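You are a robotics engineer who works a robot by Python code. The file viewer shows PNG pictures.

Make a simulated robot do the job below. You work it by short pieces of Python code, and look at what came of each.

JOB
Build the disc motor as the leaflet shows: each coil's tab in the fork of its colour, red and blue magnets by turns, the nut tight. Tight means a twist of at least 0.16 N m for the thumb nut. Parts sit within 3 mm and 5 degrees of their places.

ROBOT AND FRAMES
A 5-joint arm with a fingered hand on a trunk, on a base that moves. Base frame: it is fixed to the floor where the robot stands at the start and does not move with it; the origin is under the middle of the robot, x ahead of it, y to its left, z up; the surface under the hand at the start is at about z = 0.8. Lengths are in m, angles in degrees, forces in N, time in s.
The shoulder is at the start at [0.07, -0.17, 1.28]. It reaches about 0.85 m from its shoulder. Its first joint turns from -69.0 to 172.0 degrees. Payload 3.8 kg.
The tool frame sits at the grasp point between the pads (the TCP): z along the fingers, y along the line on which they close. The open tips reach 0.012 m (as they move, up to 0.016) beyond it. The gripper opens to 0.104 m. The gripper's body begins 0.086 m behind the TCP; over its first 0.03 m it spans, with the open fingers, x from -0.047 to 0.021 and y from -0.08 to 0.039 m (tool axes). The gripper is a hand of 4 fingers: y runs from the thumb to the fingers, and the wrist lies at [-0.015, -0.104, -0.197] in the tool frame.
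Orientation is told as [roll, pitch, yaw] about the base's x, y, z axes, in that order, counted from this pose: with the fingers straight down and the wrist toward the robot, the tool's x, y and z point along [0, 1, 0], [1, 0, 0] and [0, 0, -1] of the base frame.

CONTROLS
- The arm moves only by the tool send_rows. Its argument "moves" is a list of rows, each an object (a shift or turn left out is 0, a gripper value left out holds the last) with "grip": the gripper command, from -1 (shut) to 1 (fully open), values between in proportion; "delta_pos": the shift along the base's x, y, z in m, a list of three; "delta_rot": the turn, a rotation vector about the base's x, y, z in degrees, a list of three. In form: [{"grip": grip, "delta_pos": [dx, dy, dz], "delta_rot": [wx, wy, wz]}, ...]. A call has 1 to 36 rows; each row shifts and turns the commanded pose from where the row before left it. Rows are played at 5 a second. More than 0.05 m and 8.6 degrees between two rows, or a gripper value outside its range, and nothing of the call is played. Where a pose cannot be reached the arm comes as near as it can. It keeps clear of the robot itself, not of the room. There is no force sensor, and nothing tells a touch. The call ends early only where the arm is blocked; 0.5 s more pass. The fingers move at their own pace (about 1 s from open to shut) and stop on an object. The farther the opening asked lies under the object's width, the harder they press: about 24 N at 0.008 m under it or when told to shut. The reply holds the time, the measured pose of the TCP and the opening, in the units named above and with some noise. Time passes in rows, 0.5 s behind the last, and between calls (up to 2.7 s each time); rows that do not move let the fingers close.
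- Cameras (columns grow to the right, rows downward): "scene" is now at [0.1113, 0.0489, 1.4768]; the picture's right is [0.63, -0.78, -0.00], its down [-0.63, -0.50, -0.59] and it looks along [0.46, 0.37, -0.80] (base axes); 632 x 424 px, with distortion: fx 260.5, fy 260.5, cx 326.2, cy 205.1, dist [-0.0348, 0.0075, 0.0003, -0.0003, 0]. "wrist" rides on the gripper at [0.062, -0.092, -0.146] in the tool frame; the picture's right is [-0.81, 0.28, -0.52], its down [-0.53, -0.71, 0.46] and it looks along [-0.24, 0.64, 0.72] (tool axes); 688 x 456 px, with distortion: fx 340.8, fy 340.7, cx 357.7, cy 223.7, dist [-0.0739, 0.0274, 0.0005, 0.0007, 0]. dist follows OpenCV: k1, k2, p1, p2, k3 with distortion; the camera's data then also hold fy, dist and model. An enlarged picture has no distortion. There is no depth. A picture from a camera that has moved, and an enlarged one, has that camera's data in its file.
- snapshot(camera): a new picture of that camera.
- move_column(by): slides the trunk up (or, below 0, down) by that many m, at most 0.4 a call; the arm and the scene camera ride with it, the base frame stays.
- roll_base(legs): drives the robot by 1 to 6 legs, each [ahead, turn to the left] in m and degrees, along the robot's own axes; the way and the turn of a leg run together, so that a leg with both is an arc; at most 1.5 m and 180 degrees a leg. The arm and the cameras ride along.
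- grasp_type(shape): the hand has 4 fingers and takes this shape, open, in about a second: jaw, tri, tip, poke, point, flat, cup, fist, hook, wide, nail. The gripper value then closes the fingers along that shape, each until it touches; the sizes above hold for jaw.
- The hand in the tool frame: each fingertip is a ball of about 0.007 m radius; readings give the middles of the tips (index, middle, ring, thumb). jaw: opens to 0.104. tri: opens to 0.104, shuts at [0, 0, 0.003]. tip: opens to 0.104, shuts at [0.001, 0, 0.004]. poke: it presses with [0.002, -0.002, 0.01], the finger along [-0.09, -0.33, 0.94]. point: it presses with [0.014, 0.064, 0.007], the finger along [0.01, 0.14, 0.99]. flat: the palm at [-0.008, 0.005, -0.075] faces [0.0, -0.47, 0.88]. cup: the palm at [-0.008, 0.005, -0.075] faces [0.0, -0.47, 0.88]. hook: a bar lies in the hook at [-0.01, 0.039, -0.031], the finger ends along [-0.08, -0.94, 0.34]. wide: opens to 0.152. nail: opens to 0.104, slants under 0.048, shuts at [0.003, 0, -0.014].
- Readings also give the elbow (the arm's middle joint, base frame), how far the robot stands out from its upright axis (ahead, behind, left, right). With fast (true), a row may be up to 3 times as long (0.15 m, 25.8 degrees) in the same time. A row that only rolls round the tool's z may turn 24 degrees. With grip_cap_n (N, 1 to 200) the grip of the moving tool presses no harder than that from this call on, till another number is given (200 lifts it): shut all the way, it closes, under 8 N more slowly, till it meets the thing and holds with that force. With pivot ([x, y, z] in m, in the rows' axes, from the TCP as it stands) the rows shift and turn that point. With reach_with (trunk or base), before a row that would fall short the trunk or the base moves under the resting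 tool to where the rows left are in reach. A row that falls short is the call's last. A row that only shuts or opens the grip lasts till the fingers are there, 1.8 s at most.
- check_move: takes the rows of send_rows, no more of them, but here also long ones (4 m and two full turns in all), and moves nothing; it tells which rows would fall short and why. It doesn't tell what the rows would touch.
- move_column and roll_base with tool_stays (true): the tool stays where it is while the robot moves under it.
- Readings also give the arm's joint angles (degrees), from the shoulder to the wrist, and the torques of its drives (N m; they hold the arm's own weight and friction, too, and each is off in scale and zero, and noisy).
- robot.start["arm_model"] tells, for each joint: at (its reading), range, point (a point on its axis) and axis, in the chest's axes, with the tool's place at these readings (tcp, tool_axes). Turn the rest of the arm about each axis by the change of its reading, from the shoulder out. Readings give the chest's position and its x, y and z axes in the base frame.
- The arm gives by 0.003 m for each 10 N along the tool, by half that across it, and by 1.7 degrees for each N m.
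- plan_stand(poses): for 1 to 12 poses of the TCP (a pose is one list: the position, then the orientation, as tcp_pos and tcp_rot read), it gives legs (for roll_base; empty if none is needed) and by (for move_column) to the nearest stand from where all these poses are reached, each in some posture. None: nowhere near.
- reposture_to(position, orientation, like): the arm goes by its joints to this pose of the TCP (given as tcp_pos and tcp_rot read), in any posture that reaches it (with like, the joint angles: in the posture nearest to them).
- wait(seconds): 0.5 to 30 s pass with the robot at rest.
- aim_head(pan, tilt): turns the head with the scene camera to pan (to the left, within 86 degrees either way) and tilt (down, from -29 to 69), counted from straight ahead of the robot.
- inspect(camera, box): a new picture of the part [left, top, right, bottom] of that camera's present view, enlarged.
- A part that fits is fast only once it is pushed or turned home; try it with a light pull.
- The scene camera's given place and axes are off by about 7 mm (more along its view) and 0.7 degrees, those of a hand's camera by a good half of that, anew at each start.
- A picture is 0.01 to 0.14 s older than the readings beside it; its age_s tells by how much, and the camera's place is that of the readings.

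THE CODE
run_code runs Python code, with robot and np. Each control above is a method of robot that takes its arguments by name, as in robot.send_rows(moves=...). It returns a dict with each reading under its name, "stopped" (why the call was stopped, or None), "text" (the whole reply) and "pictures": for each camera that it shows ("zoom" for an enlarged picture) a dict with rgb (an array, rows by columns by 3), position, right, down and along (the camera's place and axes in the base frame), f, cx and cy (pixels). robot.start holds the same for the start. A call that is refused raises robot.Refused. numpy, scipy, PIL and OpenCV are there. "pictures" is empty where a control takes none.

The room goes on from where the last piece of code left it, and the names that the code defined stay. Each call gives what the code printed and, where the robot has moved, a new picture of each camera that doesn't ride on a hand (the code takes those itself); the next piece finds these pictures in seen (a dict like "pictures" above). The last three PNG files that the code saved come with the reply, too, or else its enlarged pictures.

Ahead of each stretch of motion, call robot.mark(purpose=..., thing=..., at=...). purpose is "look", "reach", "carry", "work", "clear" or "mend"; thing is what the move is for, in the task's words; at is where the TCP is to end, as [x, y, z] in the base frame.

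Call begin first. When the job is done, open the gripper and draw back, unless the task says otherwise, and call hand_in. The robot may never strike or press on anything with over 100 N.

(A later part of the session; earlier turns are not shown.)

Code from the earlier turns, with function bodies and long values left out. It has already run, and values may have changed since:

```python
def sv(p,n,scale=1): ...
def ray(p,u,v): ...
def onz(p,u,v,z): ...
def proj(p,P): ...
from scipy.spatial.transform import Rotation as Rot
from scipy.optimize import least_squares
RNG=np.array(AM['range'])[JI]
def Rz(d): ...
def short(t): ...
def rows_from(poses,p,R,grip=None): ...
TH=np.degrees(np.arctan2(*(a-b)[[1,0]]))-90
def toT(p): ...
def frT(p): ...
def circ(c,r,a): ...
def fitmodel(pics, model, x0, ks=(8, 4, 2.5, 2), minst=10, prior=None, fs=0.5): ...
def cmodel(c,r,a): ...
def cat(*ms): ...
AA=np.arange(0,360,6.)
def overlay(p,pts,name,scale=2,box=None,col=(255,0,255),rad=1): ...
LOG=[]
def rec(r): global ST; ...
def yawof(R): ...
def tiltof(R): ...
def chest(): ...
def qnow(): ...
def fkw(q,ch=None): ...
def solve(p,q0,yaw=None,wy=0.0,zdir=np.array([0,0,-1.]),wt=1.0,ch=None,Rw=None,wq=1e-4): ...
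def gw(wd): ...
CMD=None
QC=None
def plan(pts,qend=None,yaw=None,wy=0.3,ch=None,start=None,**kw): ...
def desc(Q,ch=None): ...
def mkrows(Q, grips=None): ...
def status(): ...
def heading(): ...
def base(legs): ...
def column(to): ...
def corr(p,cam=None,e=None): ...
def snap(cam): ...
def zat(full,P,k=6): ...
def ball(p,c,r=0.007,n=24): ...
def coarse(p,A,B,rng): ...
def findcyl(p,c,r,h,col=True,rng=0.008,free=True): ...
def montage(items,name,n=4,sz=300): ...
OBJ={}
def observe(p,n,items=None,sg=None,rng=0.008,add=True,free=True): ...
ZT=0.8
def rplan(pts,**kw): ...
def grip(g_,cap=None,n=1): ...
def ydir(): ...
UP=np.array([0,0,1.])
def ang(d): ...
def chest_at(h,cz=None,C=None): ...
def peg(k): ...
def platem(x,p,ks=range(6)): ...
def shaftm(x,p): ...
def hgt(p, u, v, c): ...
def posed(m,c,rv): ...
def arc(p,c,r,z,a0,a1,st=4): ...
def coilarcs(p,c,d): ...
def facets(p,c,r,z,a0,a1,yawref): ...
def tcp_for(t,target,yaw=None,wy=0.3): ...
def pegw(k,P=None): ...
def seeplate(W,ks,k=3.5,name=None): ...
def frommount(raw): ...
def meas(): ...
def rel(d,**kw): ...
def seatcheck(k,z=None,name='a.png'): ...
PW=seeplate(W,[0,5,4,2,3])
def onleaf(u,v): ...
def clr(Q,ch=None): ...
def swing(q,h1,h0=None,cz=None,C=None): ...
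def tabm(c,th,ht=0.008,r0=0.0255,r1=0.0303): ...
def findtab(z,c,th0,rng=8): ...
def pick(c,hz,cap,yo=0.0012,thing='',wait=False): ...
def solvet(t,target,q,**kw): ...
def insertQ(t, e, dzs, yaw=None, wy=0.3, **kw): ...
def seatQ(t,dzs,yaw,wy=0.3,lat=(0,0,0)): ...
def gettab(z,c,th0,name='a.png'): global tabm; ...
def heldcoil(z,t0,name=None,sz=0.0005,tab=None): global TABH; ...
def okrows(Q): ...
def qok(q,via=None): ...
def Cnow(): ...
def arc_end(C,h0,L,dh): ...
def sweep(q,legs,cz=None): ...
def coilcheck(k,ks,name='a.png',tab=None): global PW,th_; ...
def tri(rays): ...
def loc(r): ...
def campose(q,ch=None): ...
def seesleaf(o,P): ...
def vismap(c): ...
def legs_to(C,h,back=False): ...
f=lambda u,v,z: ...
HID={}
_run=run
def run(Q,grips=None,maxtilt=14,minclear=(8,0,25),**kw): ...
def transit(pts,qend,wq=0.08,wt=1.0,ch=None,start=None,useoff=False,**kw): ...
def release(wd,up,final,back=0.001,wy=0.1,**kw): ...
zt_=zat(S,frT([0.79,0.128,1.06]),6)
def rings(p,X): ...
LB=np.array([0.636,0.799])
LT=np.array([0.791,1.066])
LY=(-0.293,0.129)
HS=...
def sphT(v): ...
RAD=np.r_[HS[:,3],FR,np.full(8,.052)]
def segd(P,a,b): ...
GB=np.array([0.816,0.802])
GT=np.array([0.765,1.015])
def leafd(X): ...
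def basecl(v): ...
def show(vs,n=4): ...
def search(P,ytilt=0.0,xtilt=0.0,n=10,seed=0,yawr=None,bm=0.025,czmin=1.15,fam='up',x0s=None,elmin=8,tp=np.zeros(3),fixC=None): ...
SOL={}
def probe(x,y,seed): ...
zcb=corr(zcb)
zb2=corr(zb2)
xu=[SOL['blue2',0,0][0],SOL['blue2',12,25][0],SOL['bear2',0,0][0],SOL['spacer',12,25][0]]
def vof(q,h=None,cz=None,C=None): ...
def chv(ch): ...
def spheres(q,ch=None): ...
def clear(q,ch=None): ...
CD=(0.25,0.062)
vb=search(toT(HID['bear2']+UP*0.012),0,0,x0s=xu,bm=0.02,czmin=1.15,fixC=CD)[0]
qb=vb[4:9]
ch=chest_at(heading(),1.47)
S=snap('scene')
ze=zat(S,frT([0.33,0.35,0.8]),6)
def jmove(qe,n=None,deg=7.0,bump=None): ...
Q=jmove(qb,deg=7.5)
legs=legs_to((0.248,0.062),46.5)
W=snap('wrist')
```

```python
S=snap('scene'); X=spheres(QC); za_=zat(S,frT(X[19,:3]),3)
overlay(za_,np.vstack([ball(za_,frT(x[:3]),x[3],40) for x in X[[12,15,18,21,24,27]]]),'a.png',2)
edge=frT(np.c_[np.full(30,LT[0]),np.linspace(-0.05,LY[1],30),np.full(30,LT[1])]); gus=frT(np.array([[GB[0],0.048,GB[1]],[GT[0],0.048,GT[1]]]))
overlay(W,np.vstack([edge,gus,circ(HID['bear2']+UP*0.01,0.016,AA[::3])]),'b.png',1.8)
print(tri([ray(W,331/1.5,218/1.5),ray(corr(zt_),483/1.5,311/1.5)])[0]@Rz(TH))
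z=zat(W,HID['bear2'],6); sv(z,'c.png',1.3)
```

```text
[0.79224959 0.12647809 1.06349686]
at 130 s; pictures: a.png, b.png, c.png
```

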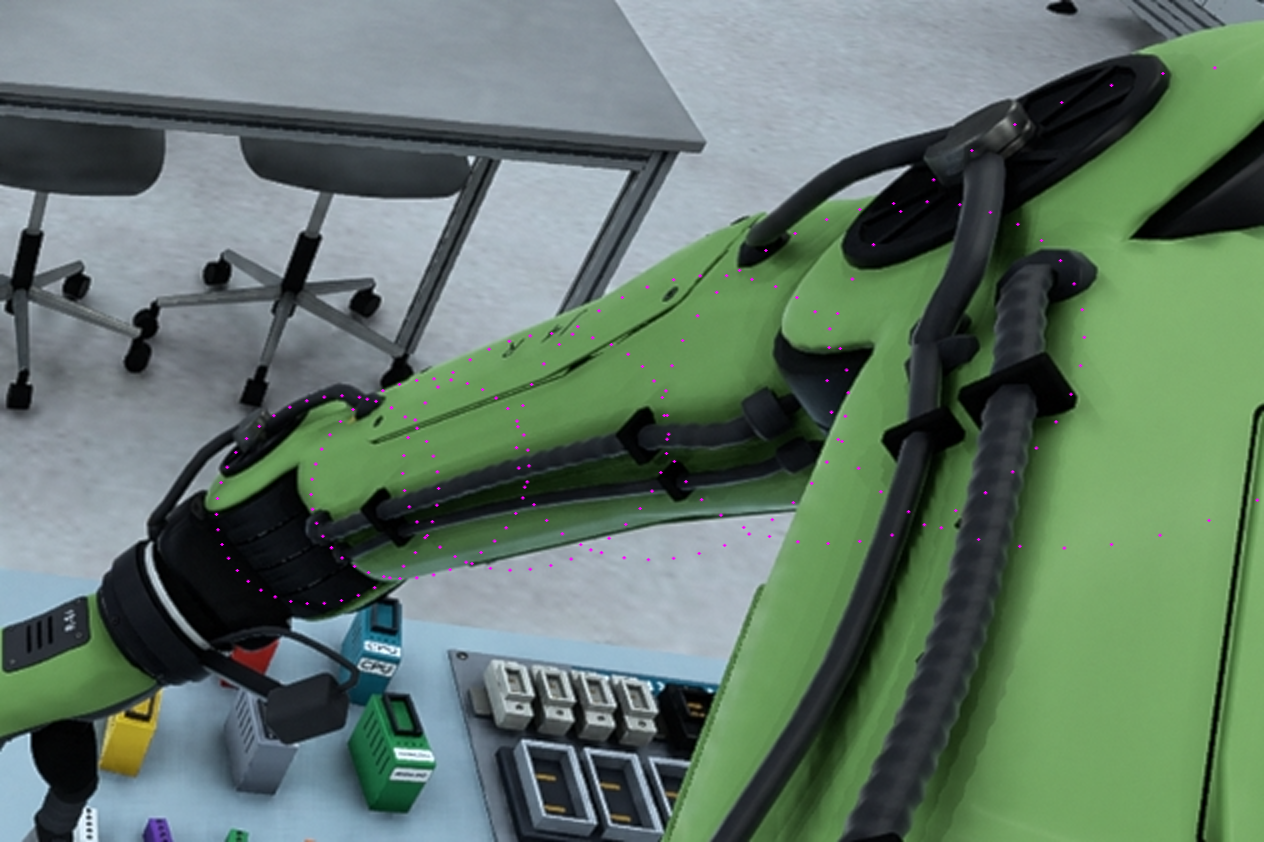

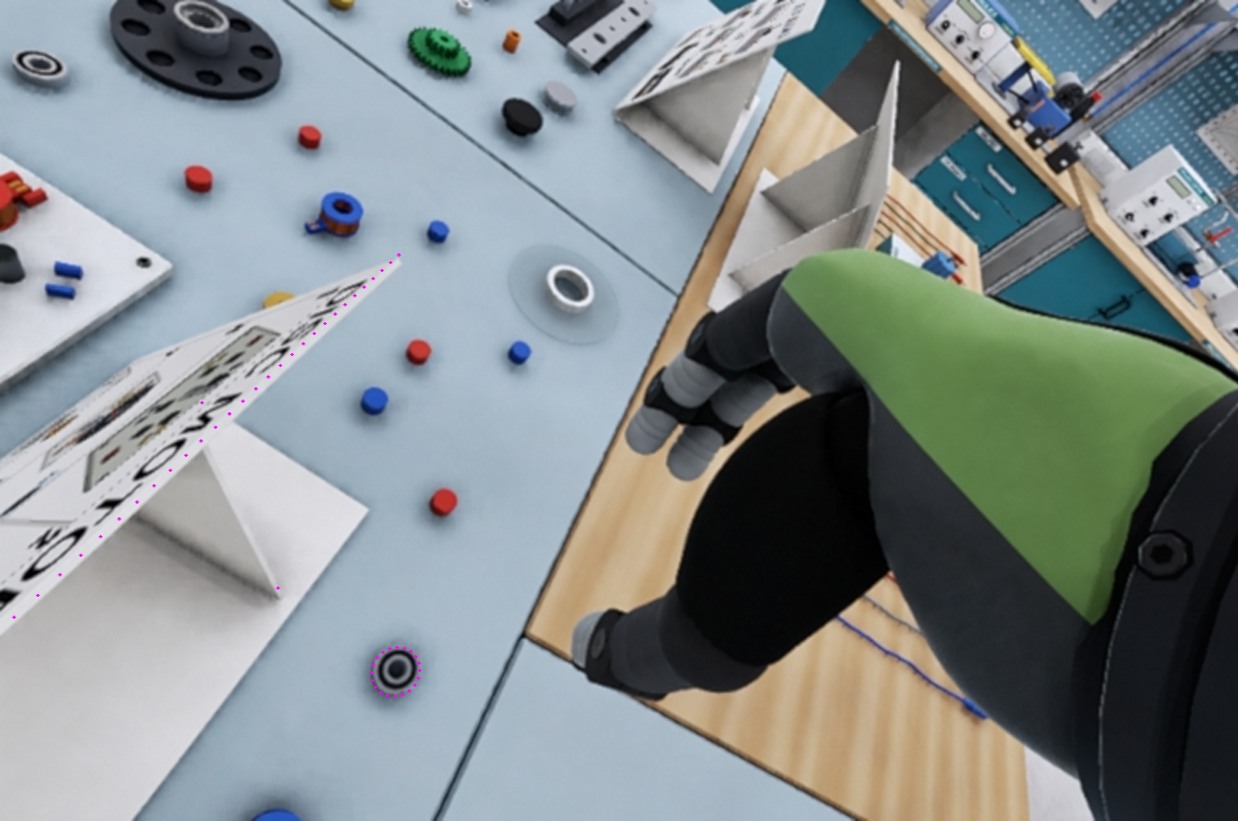

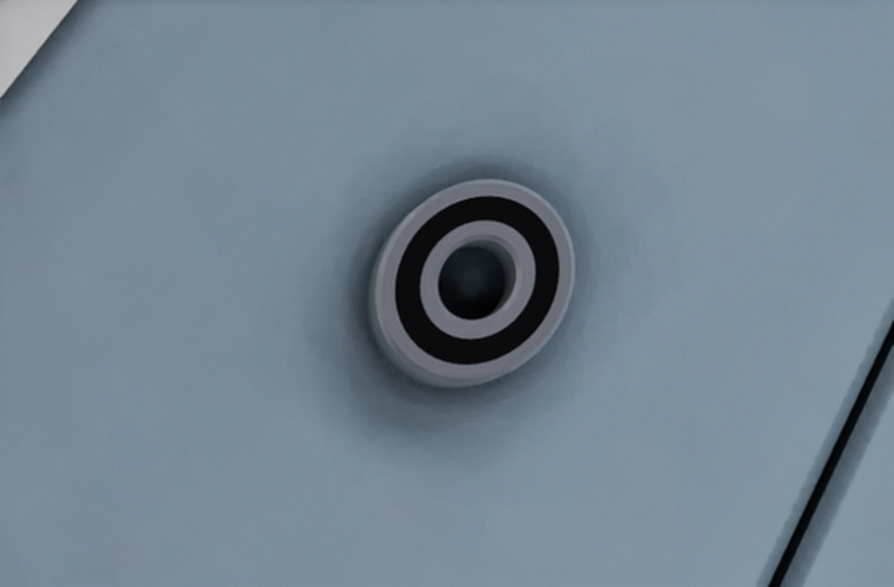

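```python
LT=np.array([0.792,1.0645])
def ringm(x,p,h=0.010): return cat(cmodel([x[0],x[1],ZT+h],x[2],AA),cmodel([x[0],x[1],ZT+h],x[3],AA))
def findbear(z,c,h=0.010,r=(0.0131,0.0087),rng=0.005):
    m=lambda x,p: ringm(x,p,h); ppm=z['f']/((c-z['position'])@z['along'])
    d,_=coarse(z,*m([c[0],c[1],*r],z),rng*ppm); top=np.r_[c[:2],ZT+h]; c1=onz(z,*(proj(z,top)+d),top[2])
    x,info=fitmodel(z,m,[*c1[:2],*r],ks=(8,4,2)); print('bearing',toT([x[0],x[1],ZT]).round(4),(x[2:]*1e3).round(2),info); return np.r_[x[:2],ZT],m(x,z)[0]
cA,_=findbear(z,HID['bear2']); cB,_=findbear(corr(zb2),HID['bear2'])
print(tri([ray(z,*proj(z,cA+UP*0.01)),ray(corr(zb2),*proj(corr(zb2),cB+UP*0.01))]))
HID['bear2']=cA
print([tuple(clr(QC,chest_at(heading(),cz))) for cz in (1.4,1.35,1.3,1.25,1.2,1.17,1.147)])
column(1.195); status()
W=snap('wrist'); sv(W,'w.png',1.5); z=zat(W,cA+UP*0.005,6); c,pts=findbear(z,cA); overlay(z,pts,'a.png',1.3)
```

```text
bearing [0.914  0.0383 0.8001] [13.13  9.26] {'med': 0.04, 'n': 120, 'inl': 1.0}
bearing [0.9133 0.0375 0.8001] [13.11  9.25] {'med': 0.07, 'n': 120, 'inl': 1.0}
(array([0.81529461, 0.41402102, 0.8105808 ]), np.float64(0.0002933199758254767))
[(np.float64(104.0), np.float64(418.0), np.float64(282.0)), (np.float64(97.0), np.float64(401.0), np.float64(232.0)), (np.float64(61.0), np.float64(366.0), np.float64(182.0)), (np.float64(46.0), np.float64(319.0), np.float64(132.0)), (np.float64(59.0), np.float64(272.0), np.float64(82.0)), (np.float64(36.0), np.float64(245.0), np.float64(52.0)), (np.float64(19.0), np.float64(225.0), np.float64(29.0))]
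cz [0.2049, 0.1614, 1.195] None t 133.7
t=133.7 T [0.9152 0.0389 0.86  ] yaw 92.2 tilt 0.14 err mm [0. 0. 0.] deg [0. 0. 0.] w 0.0534 q [-52.  110.2  74.7  42.4  73.5] cz 1.195 tq [ 8.52  9.84 -1.87  0.17  0.03] stopped None
bearing [0.9133 0.0366 0.8001] [13.07  9.17] {'med': 0.05, 'n': 120, 'inl': 1.0}
at 134 s; pictures: scene, w.png, a.png
```

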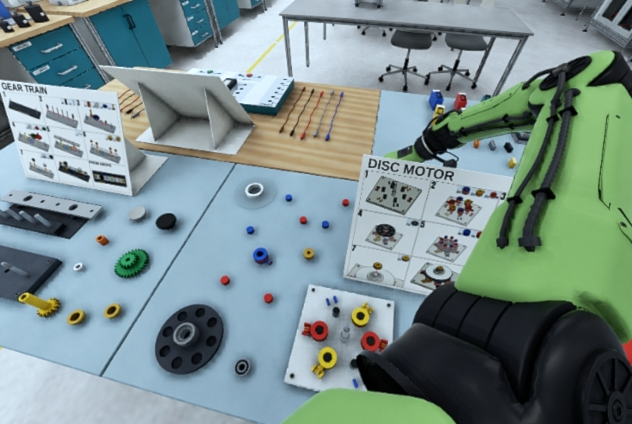

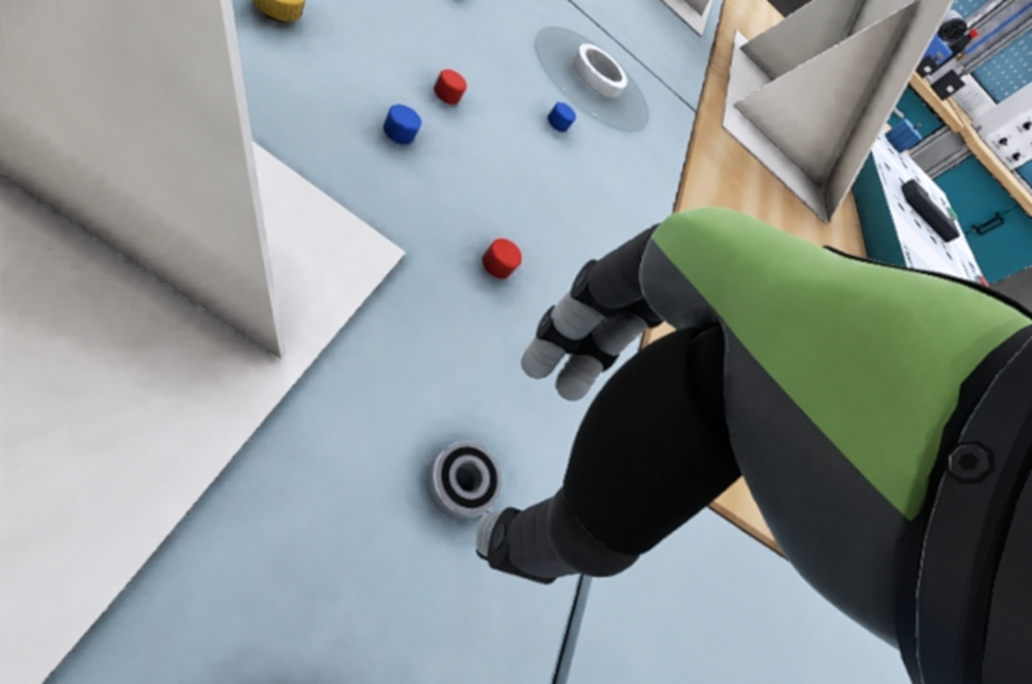

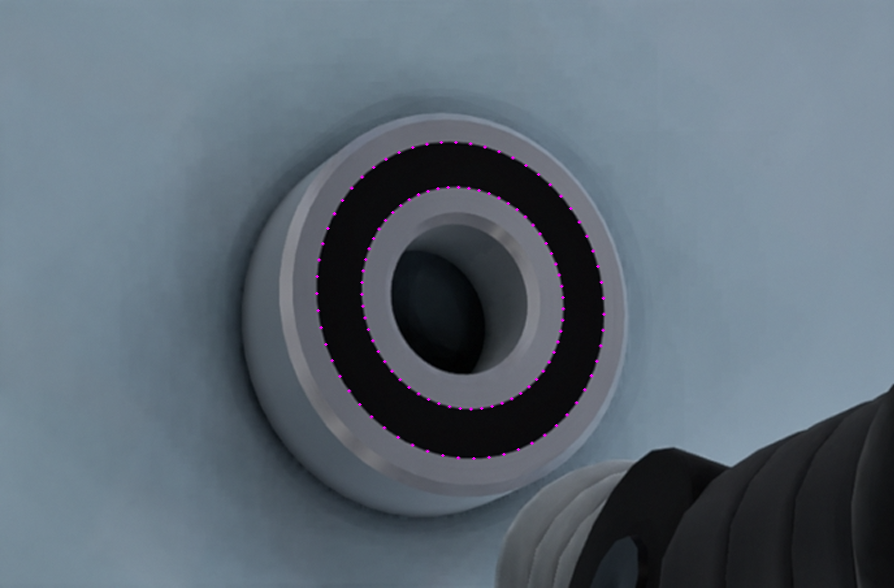

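```python
G=c+UP*0.0115+ydir()*0.001
for cz in (1.195,1.175,1.16,1.147):
    ch=chest_at(heading(),cz); q=solve(G,QC,ch=ch,wq=0.01); desc([q],ch); print(cz,clr(q,ch))
ch=chest_at(heading(),1.16); q=solve(G,QC,ch=ch,wq=0.01)
for P_ in ([0.913,0.04,0.86],[0.90,0.12,0.86],[0.87,0.2,0.86],[0.8,0.27,0.86],[0.722,0.285,0.86],[0.722,0.285,0.812],[0.65,0.43,0.86],[0.646,0.434,0.812],[0.865,0.246,0.812]):
    q=solve(frT(P_),q,ch=ch,wq=0.01); desc([q],ch); print(clr(q,ch))
```

```text
[0.9132 0.0376 0.8116] yaw 62.9 tilt 0.0 [-51.7 104.   87.   12.8  91.4]
1.195 [  2. 268.  28.]
[0.9132 0.0376 0.8116] yaw 78.4 tilt 0.0 [-51.7 106.5  80.9  28.2  81.4]
1.175 [ 12. 249.  28.]
[0.9132 0.0376 0.8116] yaw 87.5 tilt 0.0 [-52.  108.6  77.2  37.2  76. ]
1.16 [ 17. 236.  28.]
[0.9132 0.0376 0.8116] yaw 94.5 tilt 0.0 [-52.4 110.5  74.3  44.   71.9]
1.147 [ 19. 224.  28.]
[0.913 0.04  0.86 ] yaw 111.7 tilt 0.0 [-53.8 115.9  67.3  60.   62. ]
[ 60. 236.  76.]
[0.9  0.12 0.86] yaw 88.5 tilt 0.0 [-47.2 118.   85.8  31.   85.6]
[ 47. 236.  76.]
[0.87 0.2  0.86] yaw 56.8 tilt 0.0 [-48.2 131.3 105.4  -7.5 123.7]
[-12. 236.  76.]
[0.8012 0.2602 0.8642] yaw 31.0 tilt 17.9 [-50.5 146.  113.8 -15.8 170. ]
[-11. 236.  75.]
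[0.7297 0.2519 0.8738] yaw 35.3 tilt 23.1 [-46.5 146.  124.  -15.7 170. ]
[ 15. 216.  78.]
[0.7334 0.2356 0.8359] yaw 33.7 tilt 23.4 [-52.7 146.  120.9 -15.7 170. ]
[ -3. 211.  39.]
[0.6978 0.2606 0.9183] yaw 38.8 tilt 24.9 [-38.4 146.  130.9 -15.6 170. ]
[ 46. 202. 122.]
[0.6986 0.2487 0.8858] yaw 37.7 tilt 25.4 [-43.8 146.  128.8 -15.6 170. ]
[ 29. 192.  88.]
[0.8651 0.2409 0.8147] yaw 26.5 tilt 12.2 [-60.6 146.  101.5 -15.8 170. ]
[-25. 236.  30.]
at 134 s; pictures: none, as the robot has not moved
```

```python
CD=tuple(Cnow()); print(CD)
seeds=[np.r_[CD,46,1.15,-52,110,74,44,72],np.r_[CD,46,1.15,-45,130,80,40,90],np.r_[CD,20,1.2,-50,100,110,0,90],np.r_[CD,20,1.25,-45,70,100,0,70],np.r_[CD,40,1.3,-30,60,110,-40,80]]
for P_ in ([0.92,0.22],[0.93,0.28],[0.87,0.246],[0.722,0.285],[0.646,0.434],[0.56,-0.15],[0.56,-0.24],[0.48,-0.22],[0.42,-0.22]):
    print(P_); show(search(np.r_[P_,0.812],0,0,x0s=seeds,bm=0.015,czmin=1.14,fixC=CD),2)
```

```text
(np.float64(0.25341176884641464), np.float64(0.06177738591209018))
[0.92, 0.22]
clr  -3 C(0.253,0.062) h 48 cz 1.140 [-59. 141.  95. -12. 147.] yaw 40 ytilt -0 xtilt 0 wrist [0.85 0.14 1.01] elbow [0.75 0.03 1.25]
[0.93, 0.28]
clr  29 C(0.253,0.062) h 48 cz 1.419 [ 44.  14.   8. -17.  17.] yaw 24 ytilt -0 xtilt -0 wrist [0.84 0.23 1.01] elbow [0.66 0.13 1.2 ]
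[0.87, 0.246]
clr  14 C(0.253,0.062) h 44 cz 1.480 [36. 10.  8. -9. 14.] yaw 27 ytilt -0 xtilt -0 wrist [0.78 0.19 1.01] elbow [0.62 0.1  1.23]
[0.722, 0.285]
clr  71 C(0.253,0.062) h 48 cz 1.337 [ -1.   5. 100. -62.   8.] yaw 41 ytilt -0 xtilt -0 wrist [0.65 0.21 1.01] elbow [ 0.46 -0.01  1.  ]
[0.646, 0.434]
[0.56, -0.15]
clr  63 C(0.253,0.062) h 3 cz 1.189 [-60. 127. 124.  15.  41.] yaw 99 ytilt 0 xtilt -0 wrist [ 0.59 -0.25  1.01] elbow [ 0.54 -0.36  1.27]
clr  40 C(0.253,0.062) h 48 cz 1.420 [-63.  39.  88.  14.  28.] yaw 61 ytilt 0 xtilt -0 wrist [ 0.52 -0.25  1.01] elbow [ 0.43 -0.31  1.27]
[0.56, -0.24]
clr  63 C(0.253,0.062) h -8 cz 1.166 [-57. 135. 112.  33.  39.] yaw 99 ytilt 0 xtilt -0 wrist [ 0.59 -0.34  1.01] elbow [ 0.48 -0.38  1.27]
clr  36 C(0.253,0.062) h 11 cz 1.366 [-46.  42. 111. -30.  51.] yaw -0 ytilt 0 xtilt 0 wrist [ 0.45 -0.26  1.01] elbow [ 0.24 -0.35  1.17]
[0.48, -0.22]
clr 109 C(0.253,0.062) h -25 cz 1.331 [-28.   1. 123. -58.   3.] yaw -26 ytilt -0 xtilt 0 wrist [ 0.38 -0.19  1.01] elbow [ 0.12 -0.07  1.02]
clr 102 C(0.254,0.062) h 7 cz 1.342 [-58.  47. 118. -21.  39.] yaw 16 ytilt 0 xtilt -0 wrist [ 0.38 -0.26  1.01] elbow [ 0.19 -0.36  1.19]
[0.42, -0.22]
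clr 161 C(0.253,0.062) h -6 cz 1.428 [-46.  20. 104. -22.  23.] yaw -10 ytilt 0 xtilt -0 wrist [ 0.31 -0.22  1.01] elbow [ 0.09 -0.21  1.18]
clr 184 C(0.254,0.062) h -25 cz 1.140 [-54. 143. 133.  18.  37.] yaw 93 ytilt -0 xtilt 0 wrist [ 0.44 -0.32  1.01] elbow [ 0.38 -0.41  1.27]
at 134 s; pictures: none, as the robot has not moved
```

```python
column(1.154); status()
W=snap('wrist'); z=zat(W,c+UP*0.005,5); c,pts=findbear(z,c)
G=tcp_for(np.array([0.0003,-0.001,0]),c+UP*0.0115,yaw=yawof(CMD[1]),wy=0.1)
Q=rplan([G],step=0.004,acc=0.001,end=0.003,yaw=yawof(CMD[1]),wy=0.1); desc(Q[-1:]); print(clr(Q)); run(Q)
W=snap('wrist'); z=zat(W,c+UP*0.005,4); c,pts=findbear(z,c); ph,Rh=meas(); print('bearing in tool',(Rh.T@(c-ph)*1e3).round(1)); sv(z,'a.png',1.3); print(ST['fingertips'])
```

```text
cz [0.2039, 0.162, 1.1538] None t 134.8
t=134.8 T [0.9147 0.0396 0.818 ] yaw 92.3 tilt 0.18 err mm [0. 0. 0.] deg [0. 0. 0.] w 0.0534 q [-52.  110.2  74.8  42.2  73.6] cz 1.1538 tq [ 8.51  9.79 -1.73  0.17  0.01] stopped None
bearing [0.9127 0.0366 0.8001] [13.02  9.15] {'med': 0.06, 'n': 120, 'inl': 1.0}
[0.913  0.0376 0.8116] yaw 91.0 tilt 0.0 [-52.2 109.4  75.6  40.7  73.8]
[ 18. 230.  28.]
t=136.5 T [0.9116 0.0366 0.8122] yaw 91.0 tilt 0.04 err mm [-1.53 -1.02  0.82] deg [ 0.01 -0.03 -0.01] w 0.0534 q [-52.1 109.5  75.6  40.7  73.8] cz 1.1538 tq [ 8.67 10.63 -1.6   0.15  0.11] stopped None
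bearing [0.9118 0.0359 0.8001] [13.02  9.17] {'med': 0.05, 'n': 120, 'inl': 1.0}
bearing in tool [-0.2 -0.7 12.2]
[[0.0087, 0.0332, 0.0038], [-0.0088, 0.0337, 0.0043], [-0.0249, -0.0067, -0.055], [0.0006, -0.0348, 0.0038]]
at 137 s; pictures: scene, a.png
```

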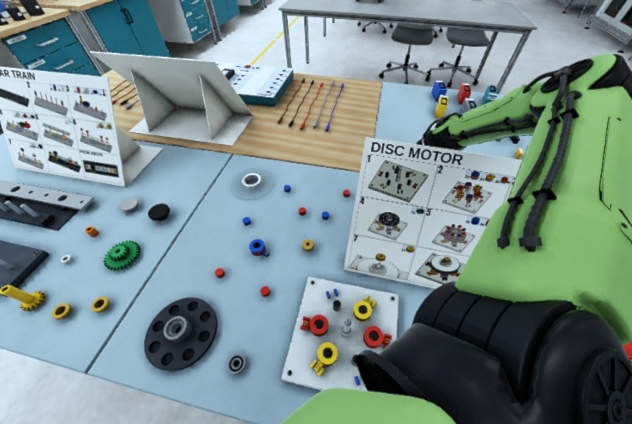

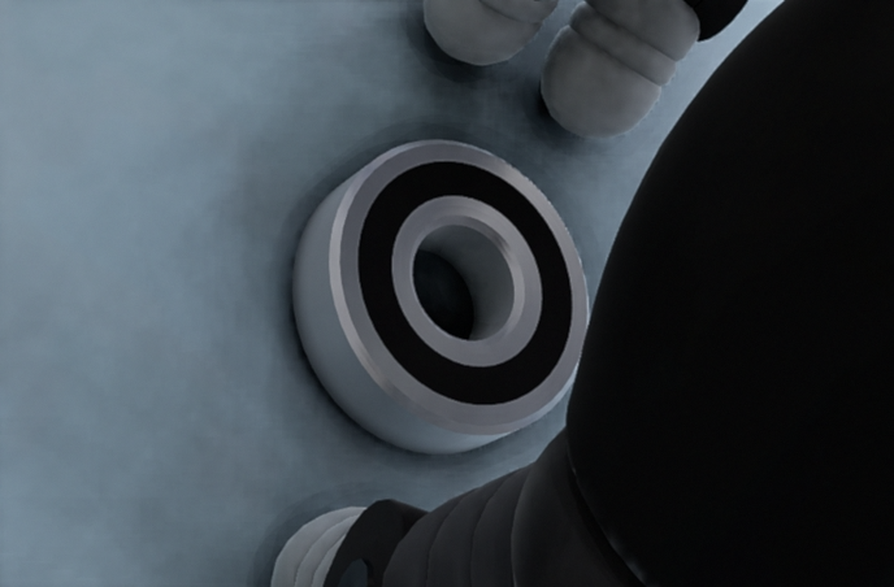

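```python
rel([0,0,-0.002],step=0.002,end=0.002,yaw=yawof(CMD[1]),wy=0.1)
grip(-1,cap=12)
def heldbear(t0,name='a.png',r=(0.01315,0.00927),k=4):
    W=snap('wrist'); ph,Rh=meas(); z=zat(W,ph+Rh@t0-UP*0.0,k); ppm=z['f']/0.19
    m=lambda x,p: posed(cat(cmodel([0,0,0],r[0],AA),cmodel([0,0,0],r[1],AA)),ph+Rh@x[:3],x[3:]*30)
    d,_=coarse(z,*m(np.r_[t0,0,0],z),0.005*ppm); top=ph+Rh@t0; t0=Rh.T@(onz(z,*(proj(z,top)+d),top[2])-ph)
    x,info=fitmodel(z,m,[*t0,0,0],ks=(8,4,2)); print('bearing top in tool',(x[:3]*1e3).round(2),'tilt',toT(np.r_[np.degrees(x[3:]*30),0]).round(1)[:2],info)
    if name: overlay(z,m(x,z)[0],name,1.3)
    return x[:3],x[3:]*30
tb_,tl_=heldbear(np.array([0,-0.001,0.001]))
```

```text
t=137.2 T [0.9138 0.0366 0.8106] yaw 90.0 tilt 0.08 err mm [ 1.05 -1.16  0.8 ] deg [0.09 0.02 0.04] w 0.0529 q [-52.1 109.2  75.7  40.   74.4] cz 1.1538 tq [ 7.71  9.71 -1.57  0.02  0.11] stopped None
t=137.9 T [0.914  0.0352 0.8126] yaw 89.9 tilt 0.23 err mm [ 1.26 -2.57  2.81] deg [-0.16 -0.09 -0.04] w 0.0421 q [-52.2 109.4  75.6  40.   74.6] cz 1.1538 tq [ 7.12 10.33 -1.2   0.18  0.07] stopped None
tips [[0.0081, 0.026, 0.0043], [-0.0083, 0.0251, 0.0038], [-0.0001, -0.0317, 0.0028]]
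bearing top in tool [0.13 1.32 2.95] tilt [-0.  -0.1] {'med': 0.08, 'n': 120, 'inl': 1.0}
at 138 s; pictures: scene, a.png
```

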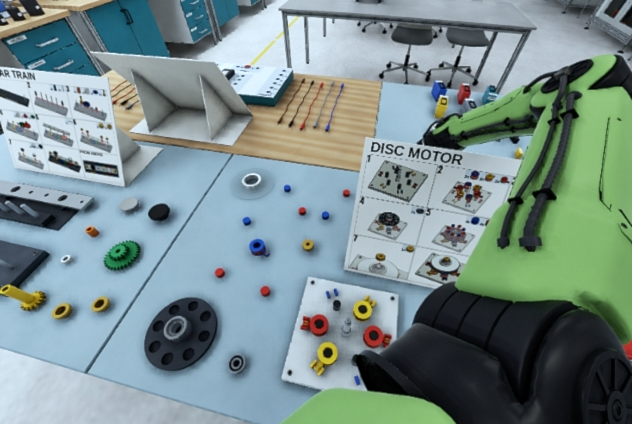

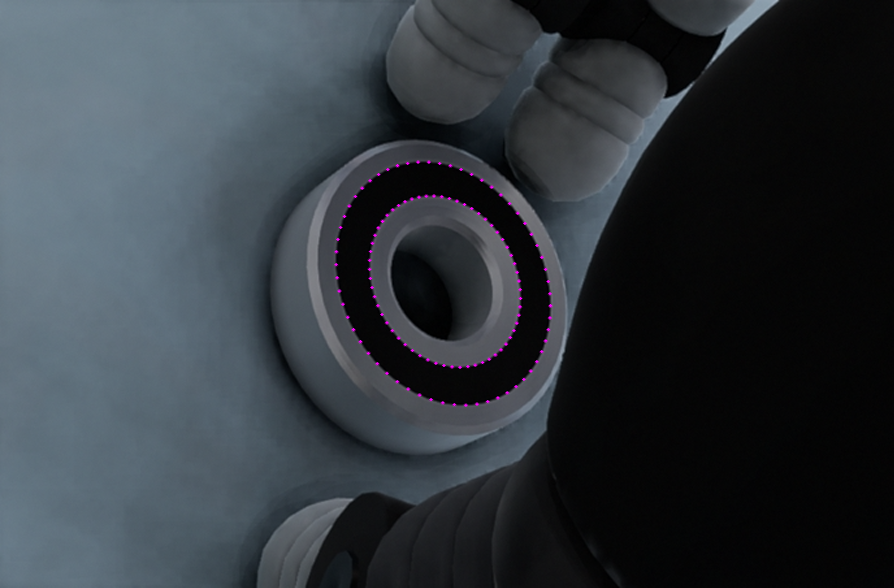

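```python
Q=plan([CMD[0]+UP*0.0025],step=0.002,end=0.002,yaw=yawof(CMD[1]),wy=0.1); Q=np.vstack([Q,Q[-1:],Q[-1:]]); run(Q); print(ST['fingertips'])
tb_,tl_=heldbear(np.array([0,-0.001,0.003]))
```

```text
t=139.2 T [0.913  0.0368 0.8125] yaw 90.8 tilt 0.09 err mm [-0.32 -1.24  0.79] deg [ 0.03  0.02 -0.11] w 0.0245 q [-52.1 109.4  75.5  40.8  74. ] cz 1.1537 tq [ 9.24 10.08 -1.95  0.32  0.05] stopped None
[[0.0085, 0.0173, 0.004], [-0.009, 0.0163, 0.004], [-0.0248, -0.0073, -0.059], [0.0003, -0.0232, 0.0032]]
bearing top in tool [ 1.95 -2.18  3.12] tilt [-0.8  0.6] {'med': 0.06, 'n': 120, 'inl': 0.98}
at 139 s; pictures: scene, a.png
```

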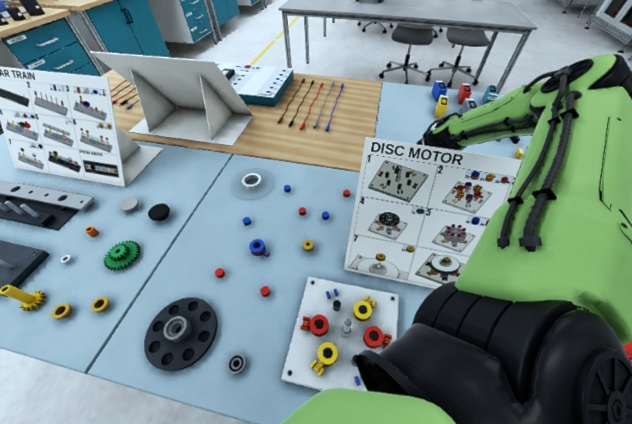

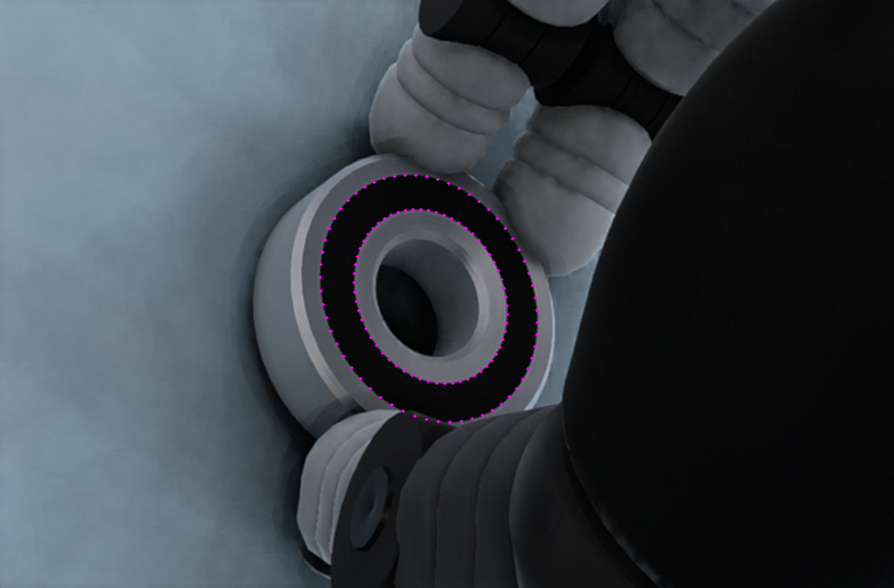

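```python
SA=frT([0.722,0.290,ZT])
robot.mark(purpose='carry',thing='bearing',at=(SA+UP*0.013).round(4).tolist())
column(1.185); tb_,tl_=heldbear(tb_); print(ST['fingertips'],ST['gripper_width'])
ch=chest_at(heading(),1.46)
qs=solve(SA+UP*0.06,np.array([0,5,80,-40,8.]),ch=ch); desc([qs],ch)
Q=np.array([QC+(qs-QC)*s for s in np.linspace(0,1,11)[1:]]); desc(Q,ch); print([tuple(int(x) for x in clr(q,ch)) for q in Q])
```

```text
cz [0.2038, 0.1599, 1.185] None t 140.3
bearing top in tool [ 1.69 -2.6   3.31] tilt [-1.   1.2] {'med': 0.07, 'n': 119, 'inl': 0.97}
[[0.009, 0.0172, 0.0044], [-0.0099, 0.0152, 0.0041], [-0.0251, -0.0037, -0.0652], [0.0, -0.0241, 0.0035]] 0.0237
[0.722  0.29   0.8601] yaw 42.3 tilt 0.0 [  1.    3.5  81.9 -46.    5.8]
[0.9395 0.0084 1.1037] yaw 83.3 tilt 10.1 [-46.8  98.9  76.   32.2  67.4]
[ 0.9555 -0.0162  1.0806] yaw 75.7 tilt 18.0 [-41.5  88.3  76.6  23.5  60.5]
[ 0.9604 -0.0338  1.0493] yaw 68.0 tilt 23.4 [-36.2  77.7  77.3  14.8  53.7]
[ 0.9541 -0.0397  1.0106] yaw 60.1 tilt 26.2 [-30.9  67.1  78.    6.1  46.8]
[ 0.9369 -0.0295  0.9674] yaw 52.5 tilt 26.3 [-25.6  56.5  78.6  -2.5  40. ]
[ 0.9099 -0.0004  0.9238] yaw 45.8 tilt 24.1 [-20.3  45.9  79.3 -11.2  33.1]
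[0.8739 0.0487 0.8856] yaw 40.8 tilt 19.8 [-14.9  35.3  79.9 -19.9  26.3]
[0.8301 0.1164 0.8588] yaw 38.3 tilt 13.9 [ -9.6  24.7  80.6 -28.6  19.5]
[0.7792 0.1988 0.8488] yaw 38.8 tilt 7.2 [ -4.3  14.1  81.2 -37.3  12.6]
[0.722  0.29   0.8601] yaw 42.3 tilt 0.0 [  1.    3.5  81.9 -46.    5.8]
[(139, 464, 315), (109, 456, 288), (61, 420, 253), (11, 375, 212), (-14, 324, 168), (-19, 268, 126), (-28, 213, 91), (-34, 172, 68), (-2, 165, 62), (85, 155, 76)]
at 140 s; pictures: scene, a.png
```

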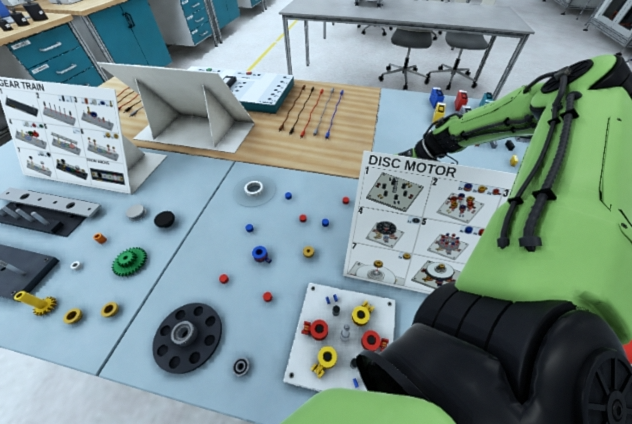

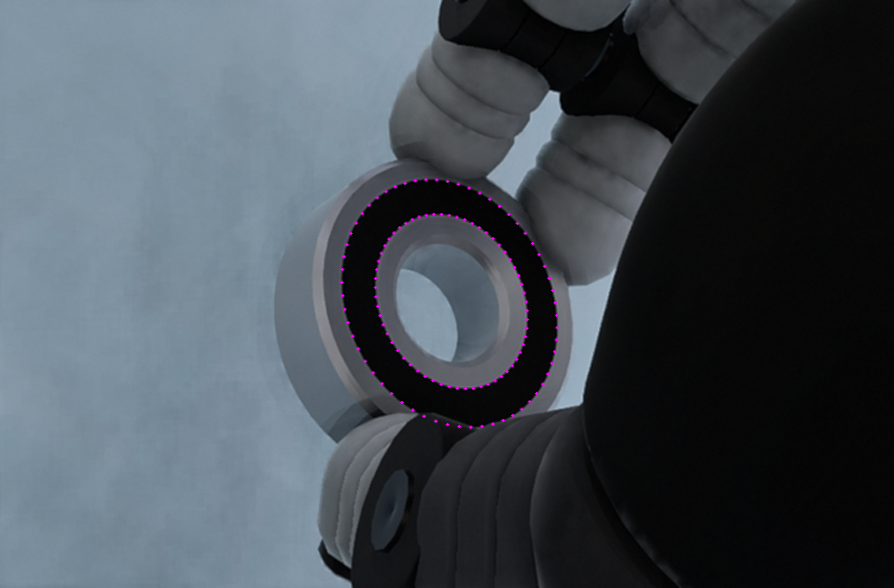

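```python
def clearv(Q,ch):
    V=np.c_[np.tile(chv(ch),(len(Q),1)),Q]; p,R,X=sphT(V); c=toT(PW)
    lf=leafd(X).min(1); hp=p+R[:,:,2]*0.012
    P2=hp[:,None,[0,2]]; dy=np.maximum(0,np.maximum(hp[:,1]-LY[1],LY[0]-hp[:,1])); lf=np.minimum(lf,np.hypot(segd(P2,LB,LT)[:,0],dy)-0.022)
    sh=(np.hypot(np.hypot(X[...,0]-c[0],X[...,1]-c[1]),np.maximum(0,X[...,2]-0.899))-RAD-0.02).min(1)
    tb=(X[...,2]-RAD-0.8).min(1)
    return p,R,lf,sh,tb
def optpath(q0,q1,ch=None,mleaf=0.045,mtab=0.05,mshaft=0.03,maxtilt=28,init=None,step=0.042,deg=7.5,N=28):
    ch=ch or chest(); s_=np.linspace(0,1,N); Bz=np.stack([np.sin(np.pi*k*s_) for k in (1,2,3)],1); base_=q0+(q1-q0)*s_[:,None]
    _,R,lf,sh,tb=clearv(np.array([q0,q1]),ch); t0_=np.degrees(np.arccos(-R[:,2,2]))
    def lim(m,e): return np.minimum(m,np.minimum(e[0]-0.002+m*s_*5,e[1]-0.002+m*(1-s_)*5))
    ml,ms,mt=lim(mleaf,lf),lim(mshaft,sh),lim(mtab,tb); mx=max(maxtilt,t0_.max()+3)
    def res(x):
        Q=base_+Bz@x.reshape(3,5); p,R,lf,sh,tb=clearv(Q,ch); tl=np.degrees(np.arccos(np.clip(-R[:,2,2],-1,1)))
        lo=RNG[:,0]+[2,0,4,1,3]; lo=np.tile(lo,(N,1)); lo[:,1]=np.where(Q[:,0]<-15,12,-8.5)
        return np.r_[(np.diff(Q,axis=0)/25).ravel(),(np.diff(p,axis=0)*9).ravel(),np.maximum(0,ml-lf)*100,np.maximum(0,ms-sh)*100,np.maximum(0,mt-tb)*100,np.maximum(0,tl-mx)*0.3,tl*0.004,np.maximum(0,lo-Q).ravel(),np.maximum(0,Q-(RNG[:,1]-[2,2,2,1,3])).ravel()]
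    best=None
    for i0 in (init or [np.zeros(5)]):
        r=least_squares(res,np.r_[i0,np.zeros(10)],x_scale=10,max_nfev=60)
        if best is None or r.cost<best.cost: best=r
    sd=np.linspace(0,1,200); Qd=q0+(q1-q0)*sd[:,None]+np.stack([np.sin(np.pi*k*sd) for k in (1,2,3)],1)@best.x.reshape(3,5)
    p,R,lf,sh,tb=clearv(Qd,ch); dr=np.degrees(Rot.from_matrix(R[1:]@R[:-1].transpose(0,2,1)).magnitude())
    S_=np.r_[0,np.cumsum(np.maximum(np.maximum(np.linalg.norm(np.diff(p,axis=0),axis=1)/step,dr/deg),np.abs(np.diff(Qd,axis=0)).max(1)/12))]
    for n in range(1,200):
        k=np.arange(n); v=np.minimum(1,np.minimum(0.2+0.3*k,0.2+0.3*(n-1-k)))
        if v.sum()>=S_[-1]: break
    ss=np.cumsum(v)/v.sum()*S_[-1]; Q=np.stack([np.interp(ss,S_,Qd[:,j]) for j in range(5)],1)
    print('path rows %d leaf %.0f shaft %.0f table %.0f tilt %.0f cost %.2f'%(len(Q),lf.min()*1e3,sh.min()*1e3,tb.min()*1e3,np.degrees(np.arccos(-R[:,2,2].max())),best.cost))
    return Q
qs=solve(SA+UP*0.045,qs,ch=ch)
for czt in (1.42,1.46):
    ch=chest_at(heading(),czt); qs=solve(SA+UP*0.045,qs,ch=ch)
    Q=optpath(QC,qs,ch,init=[np.array([25,-5,20,-20,10.]),np.array([10,10,30,-20,20.])]); desc(Q[::3],ch)
```

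```text
path rows 21 leaf 45 shaft 112 table 33 tilt 28 cost 1.72
[0.9137 0.0358 1.0769] yaw 89.7 tilt 1.0 [-51.5 108.4  76.2  39.4  73.9]
[0.9156 0.0448 1.0547] yaw 77.2 tilt 11.7 [-43.7  95.3  85.7  20.9  70.5]
[0.9199 0.0714 1.0419] yaw 58.8 tilt 22.5 [-32.4  77.5  96.3  -3.5  65.6]
[0.9264 0.1175 1.0433] yaw 36.7 tilt 28.1 [-16.8  56.2 103.8 -29.9  56.7]
[0.8989 0.2258 1.0253] yaw 26.3 tilt 21.5 [  3.5  28.2 102.8 -53.2  33.2]
[0.8265 0.278  0.943 ] yaw 34.1 tilt 10.8 [  5.   13.9  95.6 -54.6  17.3]
[0.7444 0.2891 0.8631] yaw 40.5 tilt 2.1 [  1.3   5.6  89.4 -52.    8.1]
path rows 21 leaf 45 shaft 133 table 33 tilt 28 cost 1.65
[0.9136 0.0349 1.1167] yaw 89.7 tilt 1.0 [-51.5 108.3  76.1  39.5  73.8]
[0.9146 0.0354 1.0897] yaw 77.5 tilt 11.9 [-43.8  93.9  84.2  23.   69.1]
[0.92   0.0575 1.066 ] yaw 59.6 tilt 23.0 [-32.2  74.4  92.7   1.   62.4]
[0.9267 0.1148 1.0511] yaw 37.4 tilt 28.1 [-15.5  51.1  98.2 -24.3  51.2]
[0.8965 0.2275 1.0248] yaw 28.6 tilt 21.1 [  2.5  26.   96.5 -45.3  30.5]
[0.8249 0.2791 0.9431] yaw 35.2 tilt 10.5 [  4.9  12.7  87.9 -46.9  15.9]
[0.7442 0.2892 0.8631] yaw 41.0 tilt 2.0 [  2.4   5.1  80.  -43.7   7.4]
at 140 s; pictures: none, as the robot has not moved
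```

```python
ch=chest_at(heading(),1.38); qs=solve(SA+UP*0.035,qs,ch=ch)
Q=optpath(QC,qs,ch,init=[np.array([25,-5,20,-20,10.]),np.array([10,10,30,-20,20.])])
print([int(clr(QC,chest_at(heading(),cz))[0]) for cz in np.arange(1.19,1.39,0.02)])
if clr(Q,ch)[0]>35 and okrows(Q):
    column(1.38); qs=solve(SA+UP*0.035,qs); Q=optpath(QC,qs,init=[np.array([25,-5,20,-20,10.])]); run(Q,maxtilt=32,minclear=(30,30,25))
    tb_,tl_=heldbear(tb_); W=snap('wrist'); sv(W,'w.png',1.3)
```

```text
path rows 22 leaf 45 shaft 84 table 23 tilt 28 cost 1.92
[45, 57, 47, 41, 42, 48, 59, 73, 89, 101]
22 every row is in reach
cz [0.2042, 0.1619, 1.3801] None t 143.1
path rows 22 leaf 45 shaft 85 table 23 tilt 28 cost 1.92
CHECK: would fall short: row 6, 11, 12, 13, 14, 15, 16, 17, 18, 19, 21 (row 6: the arm can't take that pose from this posture; short by 0.007 m and 4.0 degrees; another posture of the arm reaches the last pose; with reach_with the robot looks for a place from which the rows are in reach)
Traceback (most recent call last):
  File "code92", line 6, in <module>
    column(1.38); qs=solve(SA+UP*0.035,qs); Q=optpath(QC,qs,init=[np.array([25,-5,20,-20,10.])]); run(Q,maxtilt=32,minclear=(30,30,25))
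                                                                                                  ~~~^^^^^^^^^^^^^^^^^^^^^^^^^^^^^^^^^^
  File "code66", line 15, in run
    return _run(Q,grips,**kw)
  File "code19", line 78, in run
    if 'every row is in reach' not in t: print('CHECK:',short(t)); raise RuntimeError('not in reach')
                                                                   ^^^^^^^^^^^^^^^^^^^^^^^^^^^^^^^^^^
RuntimeError: not in reach
at 143 s; pictures: scene
```

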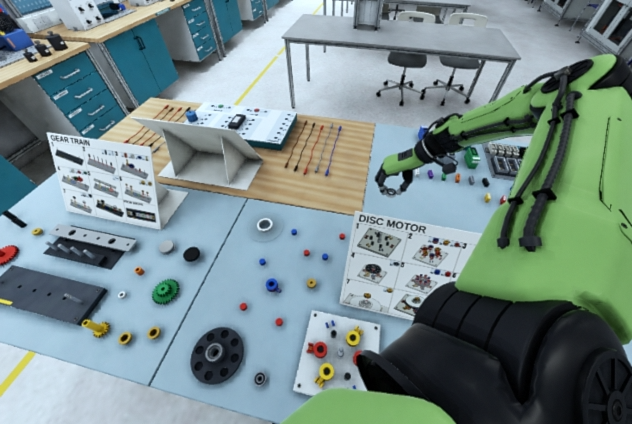

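```python
def chk(Q,q0):
    rows=rows_from([fkw(q) for q in Q],*fkw(q0)); return short(robot.check_move(moves=rows[:36])['text'])[:150]
print(QC.round(2),qnow(),LOG[-2]['joint angles'],LOG[-3]['joint angles'])
print('as is',chk(Q,QC)); print('joints',chk(Q,qnow())); print('mean',chk(Q,(QC+qnow())/2))
Qf=np.vstack([QC,Q]); Qf=np.stack([np.interp(np.arange(1,2*len(Q)+1)/2,np.arange(len(Qf)),Qf[:,j]) for j in range(5)],1)
print('fine',chk(Qf,QC)); print('fine joints',chk(Qf,qnow()))
print(np.round(rows_from([fkw(QC)],*CMD)[0]['delta_pos'],4),np.round(rows_from([fkw(QC)],*CMD)[0]['delta_rot'],2))
```

```text
[-52.14 109.09  75.08  41.52  73.79] [-52.1 109.4  75.6  40.7  74. ] [-52.2, 109.4, 0.0, 75.5, 0.0, 40.7, 73.9] [-52.1, 109.4, 0.0, 75.5, 0.0, 40.8, 74.0]
as is would fall short: row 7, 11, 12, 13, 14, 15, 16, 17, 18, 19, 21 (row 7: the arm can't take that pose from this posture; short by 0.006 m and 4.0 degre
joints every row is in reach
mean every row is in reach
fine every row is in reach
fine joints every row is in reach
[ 0.  0. -0.] [0.07 0.48 0.2 ]
at 143 s; pictures: scene
```

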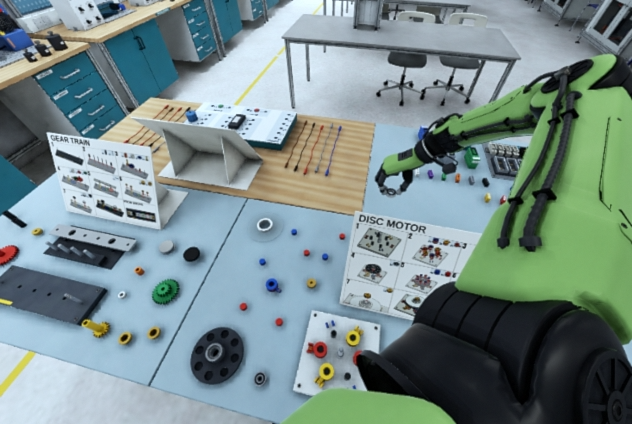

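```python
def resync():
    global CMD,QC
    QC=qnow().astype(float); CMD=fkw(QC)
def refine(Q,G=None):
    Qf=np.vstack([QC,Q]); x=np.arange(1,2*len(Q)+1)/2
    return np.stack([np.interp(x,np.arange(len(Qf)),Qf[:,j]) for j in range(5)],1),None if G is None else np.repeat(G,2)
def run(Q,grips=None,maxtilt=14,minclear=(8,0,25),**kw):
    Q=np.array(Q); tl=max(tiltof(fkw(q)[1]) for q in Q); c=clr(Q); jump=np.abs(np.diff(np.vstack([QC,Q]),axis=0)).max()
    if tl>maxtilt or (c<np.array(minclear)).any() or jump>25:
        desc(Q); raise RuntimeError('guard: tilt %.1f clear %s jump %.1f'%(tl,c,jump))
    rows,_=mkrows(Q,grips)
    if 'every row is in reach' not in robot.check_move(moves=rows[:36])['text']: print('refined'); Q,grips=refine(Q,grips)
    return _run(Q,grips,**kw)
resync()
Q=optpath(QC,qs,init=[np.array([25,-5,20,-20,10.])]); run(Q,maxtilt=32,minclear=(30,30,25))
tb_,tl_=heldbear(tb_); W=snap('wrist'); sv(W,'w.png',1.3)
```

```text
path rows 22 leaf 45 shaft 85 table 23 tilt 28 cost 1.91
t=148.6 T [0.7213 0.2887 0.838 ] yaw 41.4 tilt 0.03 err mm [ 1.14 -1.29  0.8 ] deg [-0.02  0.01 -0.33] w 0.0002 q [ -0.6   4.2  94.9 -57.5   6.9] cz 1.3821 tq [6.71 2.06 6.04 0.74 0.05] stopped None
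bearing top in tool [-4.57  3.79  8.64] tilt [1.6 0.7] {'med': 1.06, 'n': 42, 'inl': 0.45}
at 149 s; pictures: scene, a.png, w.png
```

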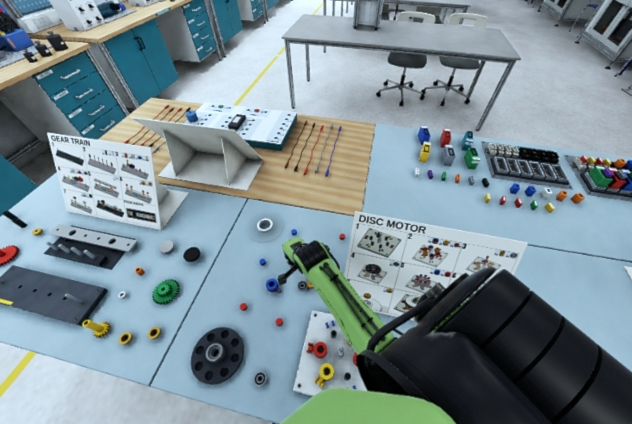

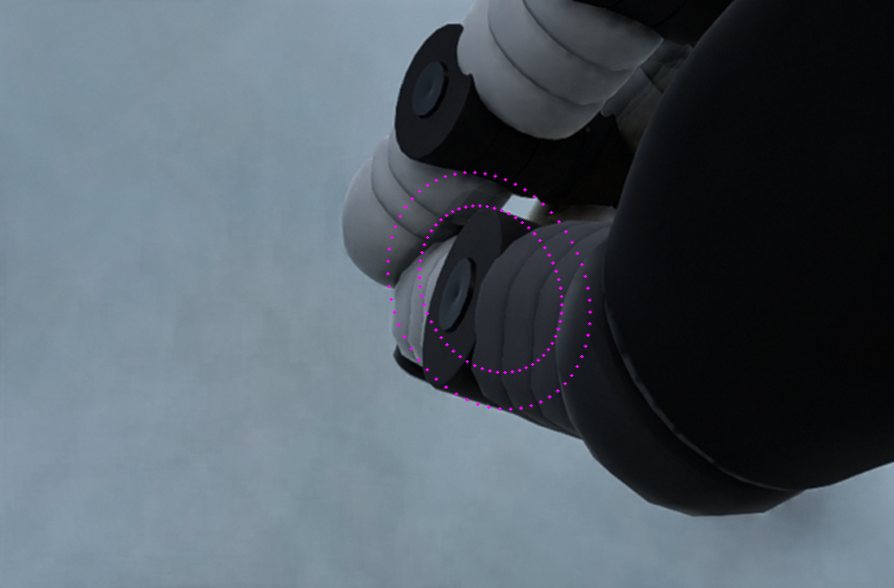

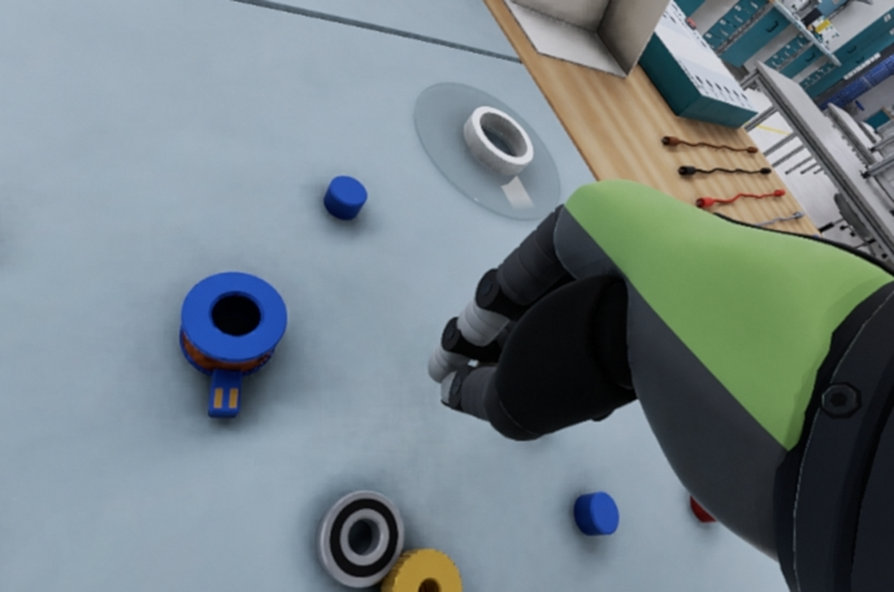

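```python
S=snap('scene'); it=[]
cb_=onz(W,362/1.3,537/1.3,ZT+0.01); z=zat(W,cb_,4); BR2,pts=findbear(z,np.r_[cb_[:2],ZT]); overlay(z,pts,'a.png',1.3)
for n in ['blue1','mb1','mb3']: observe(zat(W,OBJ[n][0]),n,it,add=False)
for n in ['mr1','mr2','mb2']: observe(zat(S,OBJ[n][0]),n,it,add=False)
montage(it,'b.png',6,200); sv(zat(S,frT([0.76,0.25,0.8]),4),'c.png',1.6)
```

```text
bearing [0.6709 0.2518 0.8001] [13.13  9.23] {'med': 0.06, 'n': 120, 'inl': 1.0}
blue1 wrist [0.652  0.345  0.8001] d [0.9 3.1] r 18.28 h 16.23 {'med': 1.14, 'n': 31, 'inl': 0.42}
mb1 wrist [0.7224 0.4024 0.8001] d [0.2 1.6] r 9.99 h 12.06 {'med': 0.12, 'n': 68, 'inl': 0.99}
mb3 wrist [0.7854 0.2027 0.8001] d [0.5 0.2] r 9.99 h 12.14 {'med': 0.16, 'n': 68, 'inl': 0.99}
mr1 scene [0.5711 0.4029 0.8001] d [-1.7  0.6] r 9.78 h 12.16 {'med': 0.07, 'n': 68, 'inl': 1.0}
mr2 scene [0.5528 0.2865 0.8001] d [-3.9 -1.5] r 9.72 h 12.29 {'med': 0.14, 'n': 64, 'inl': 0.95}
mb2 scene [0.8578 0.3328 0.8001] d [-0.7  0.1] r 9.75 h 11.89 {'med': 0.05, 'n': 68, 'inl': 1.0}
at 149 s; pictures: a.png, b.png, c.png
```

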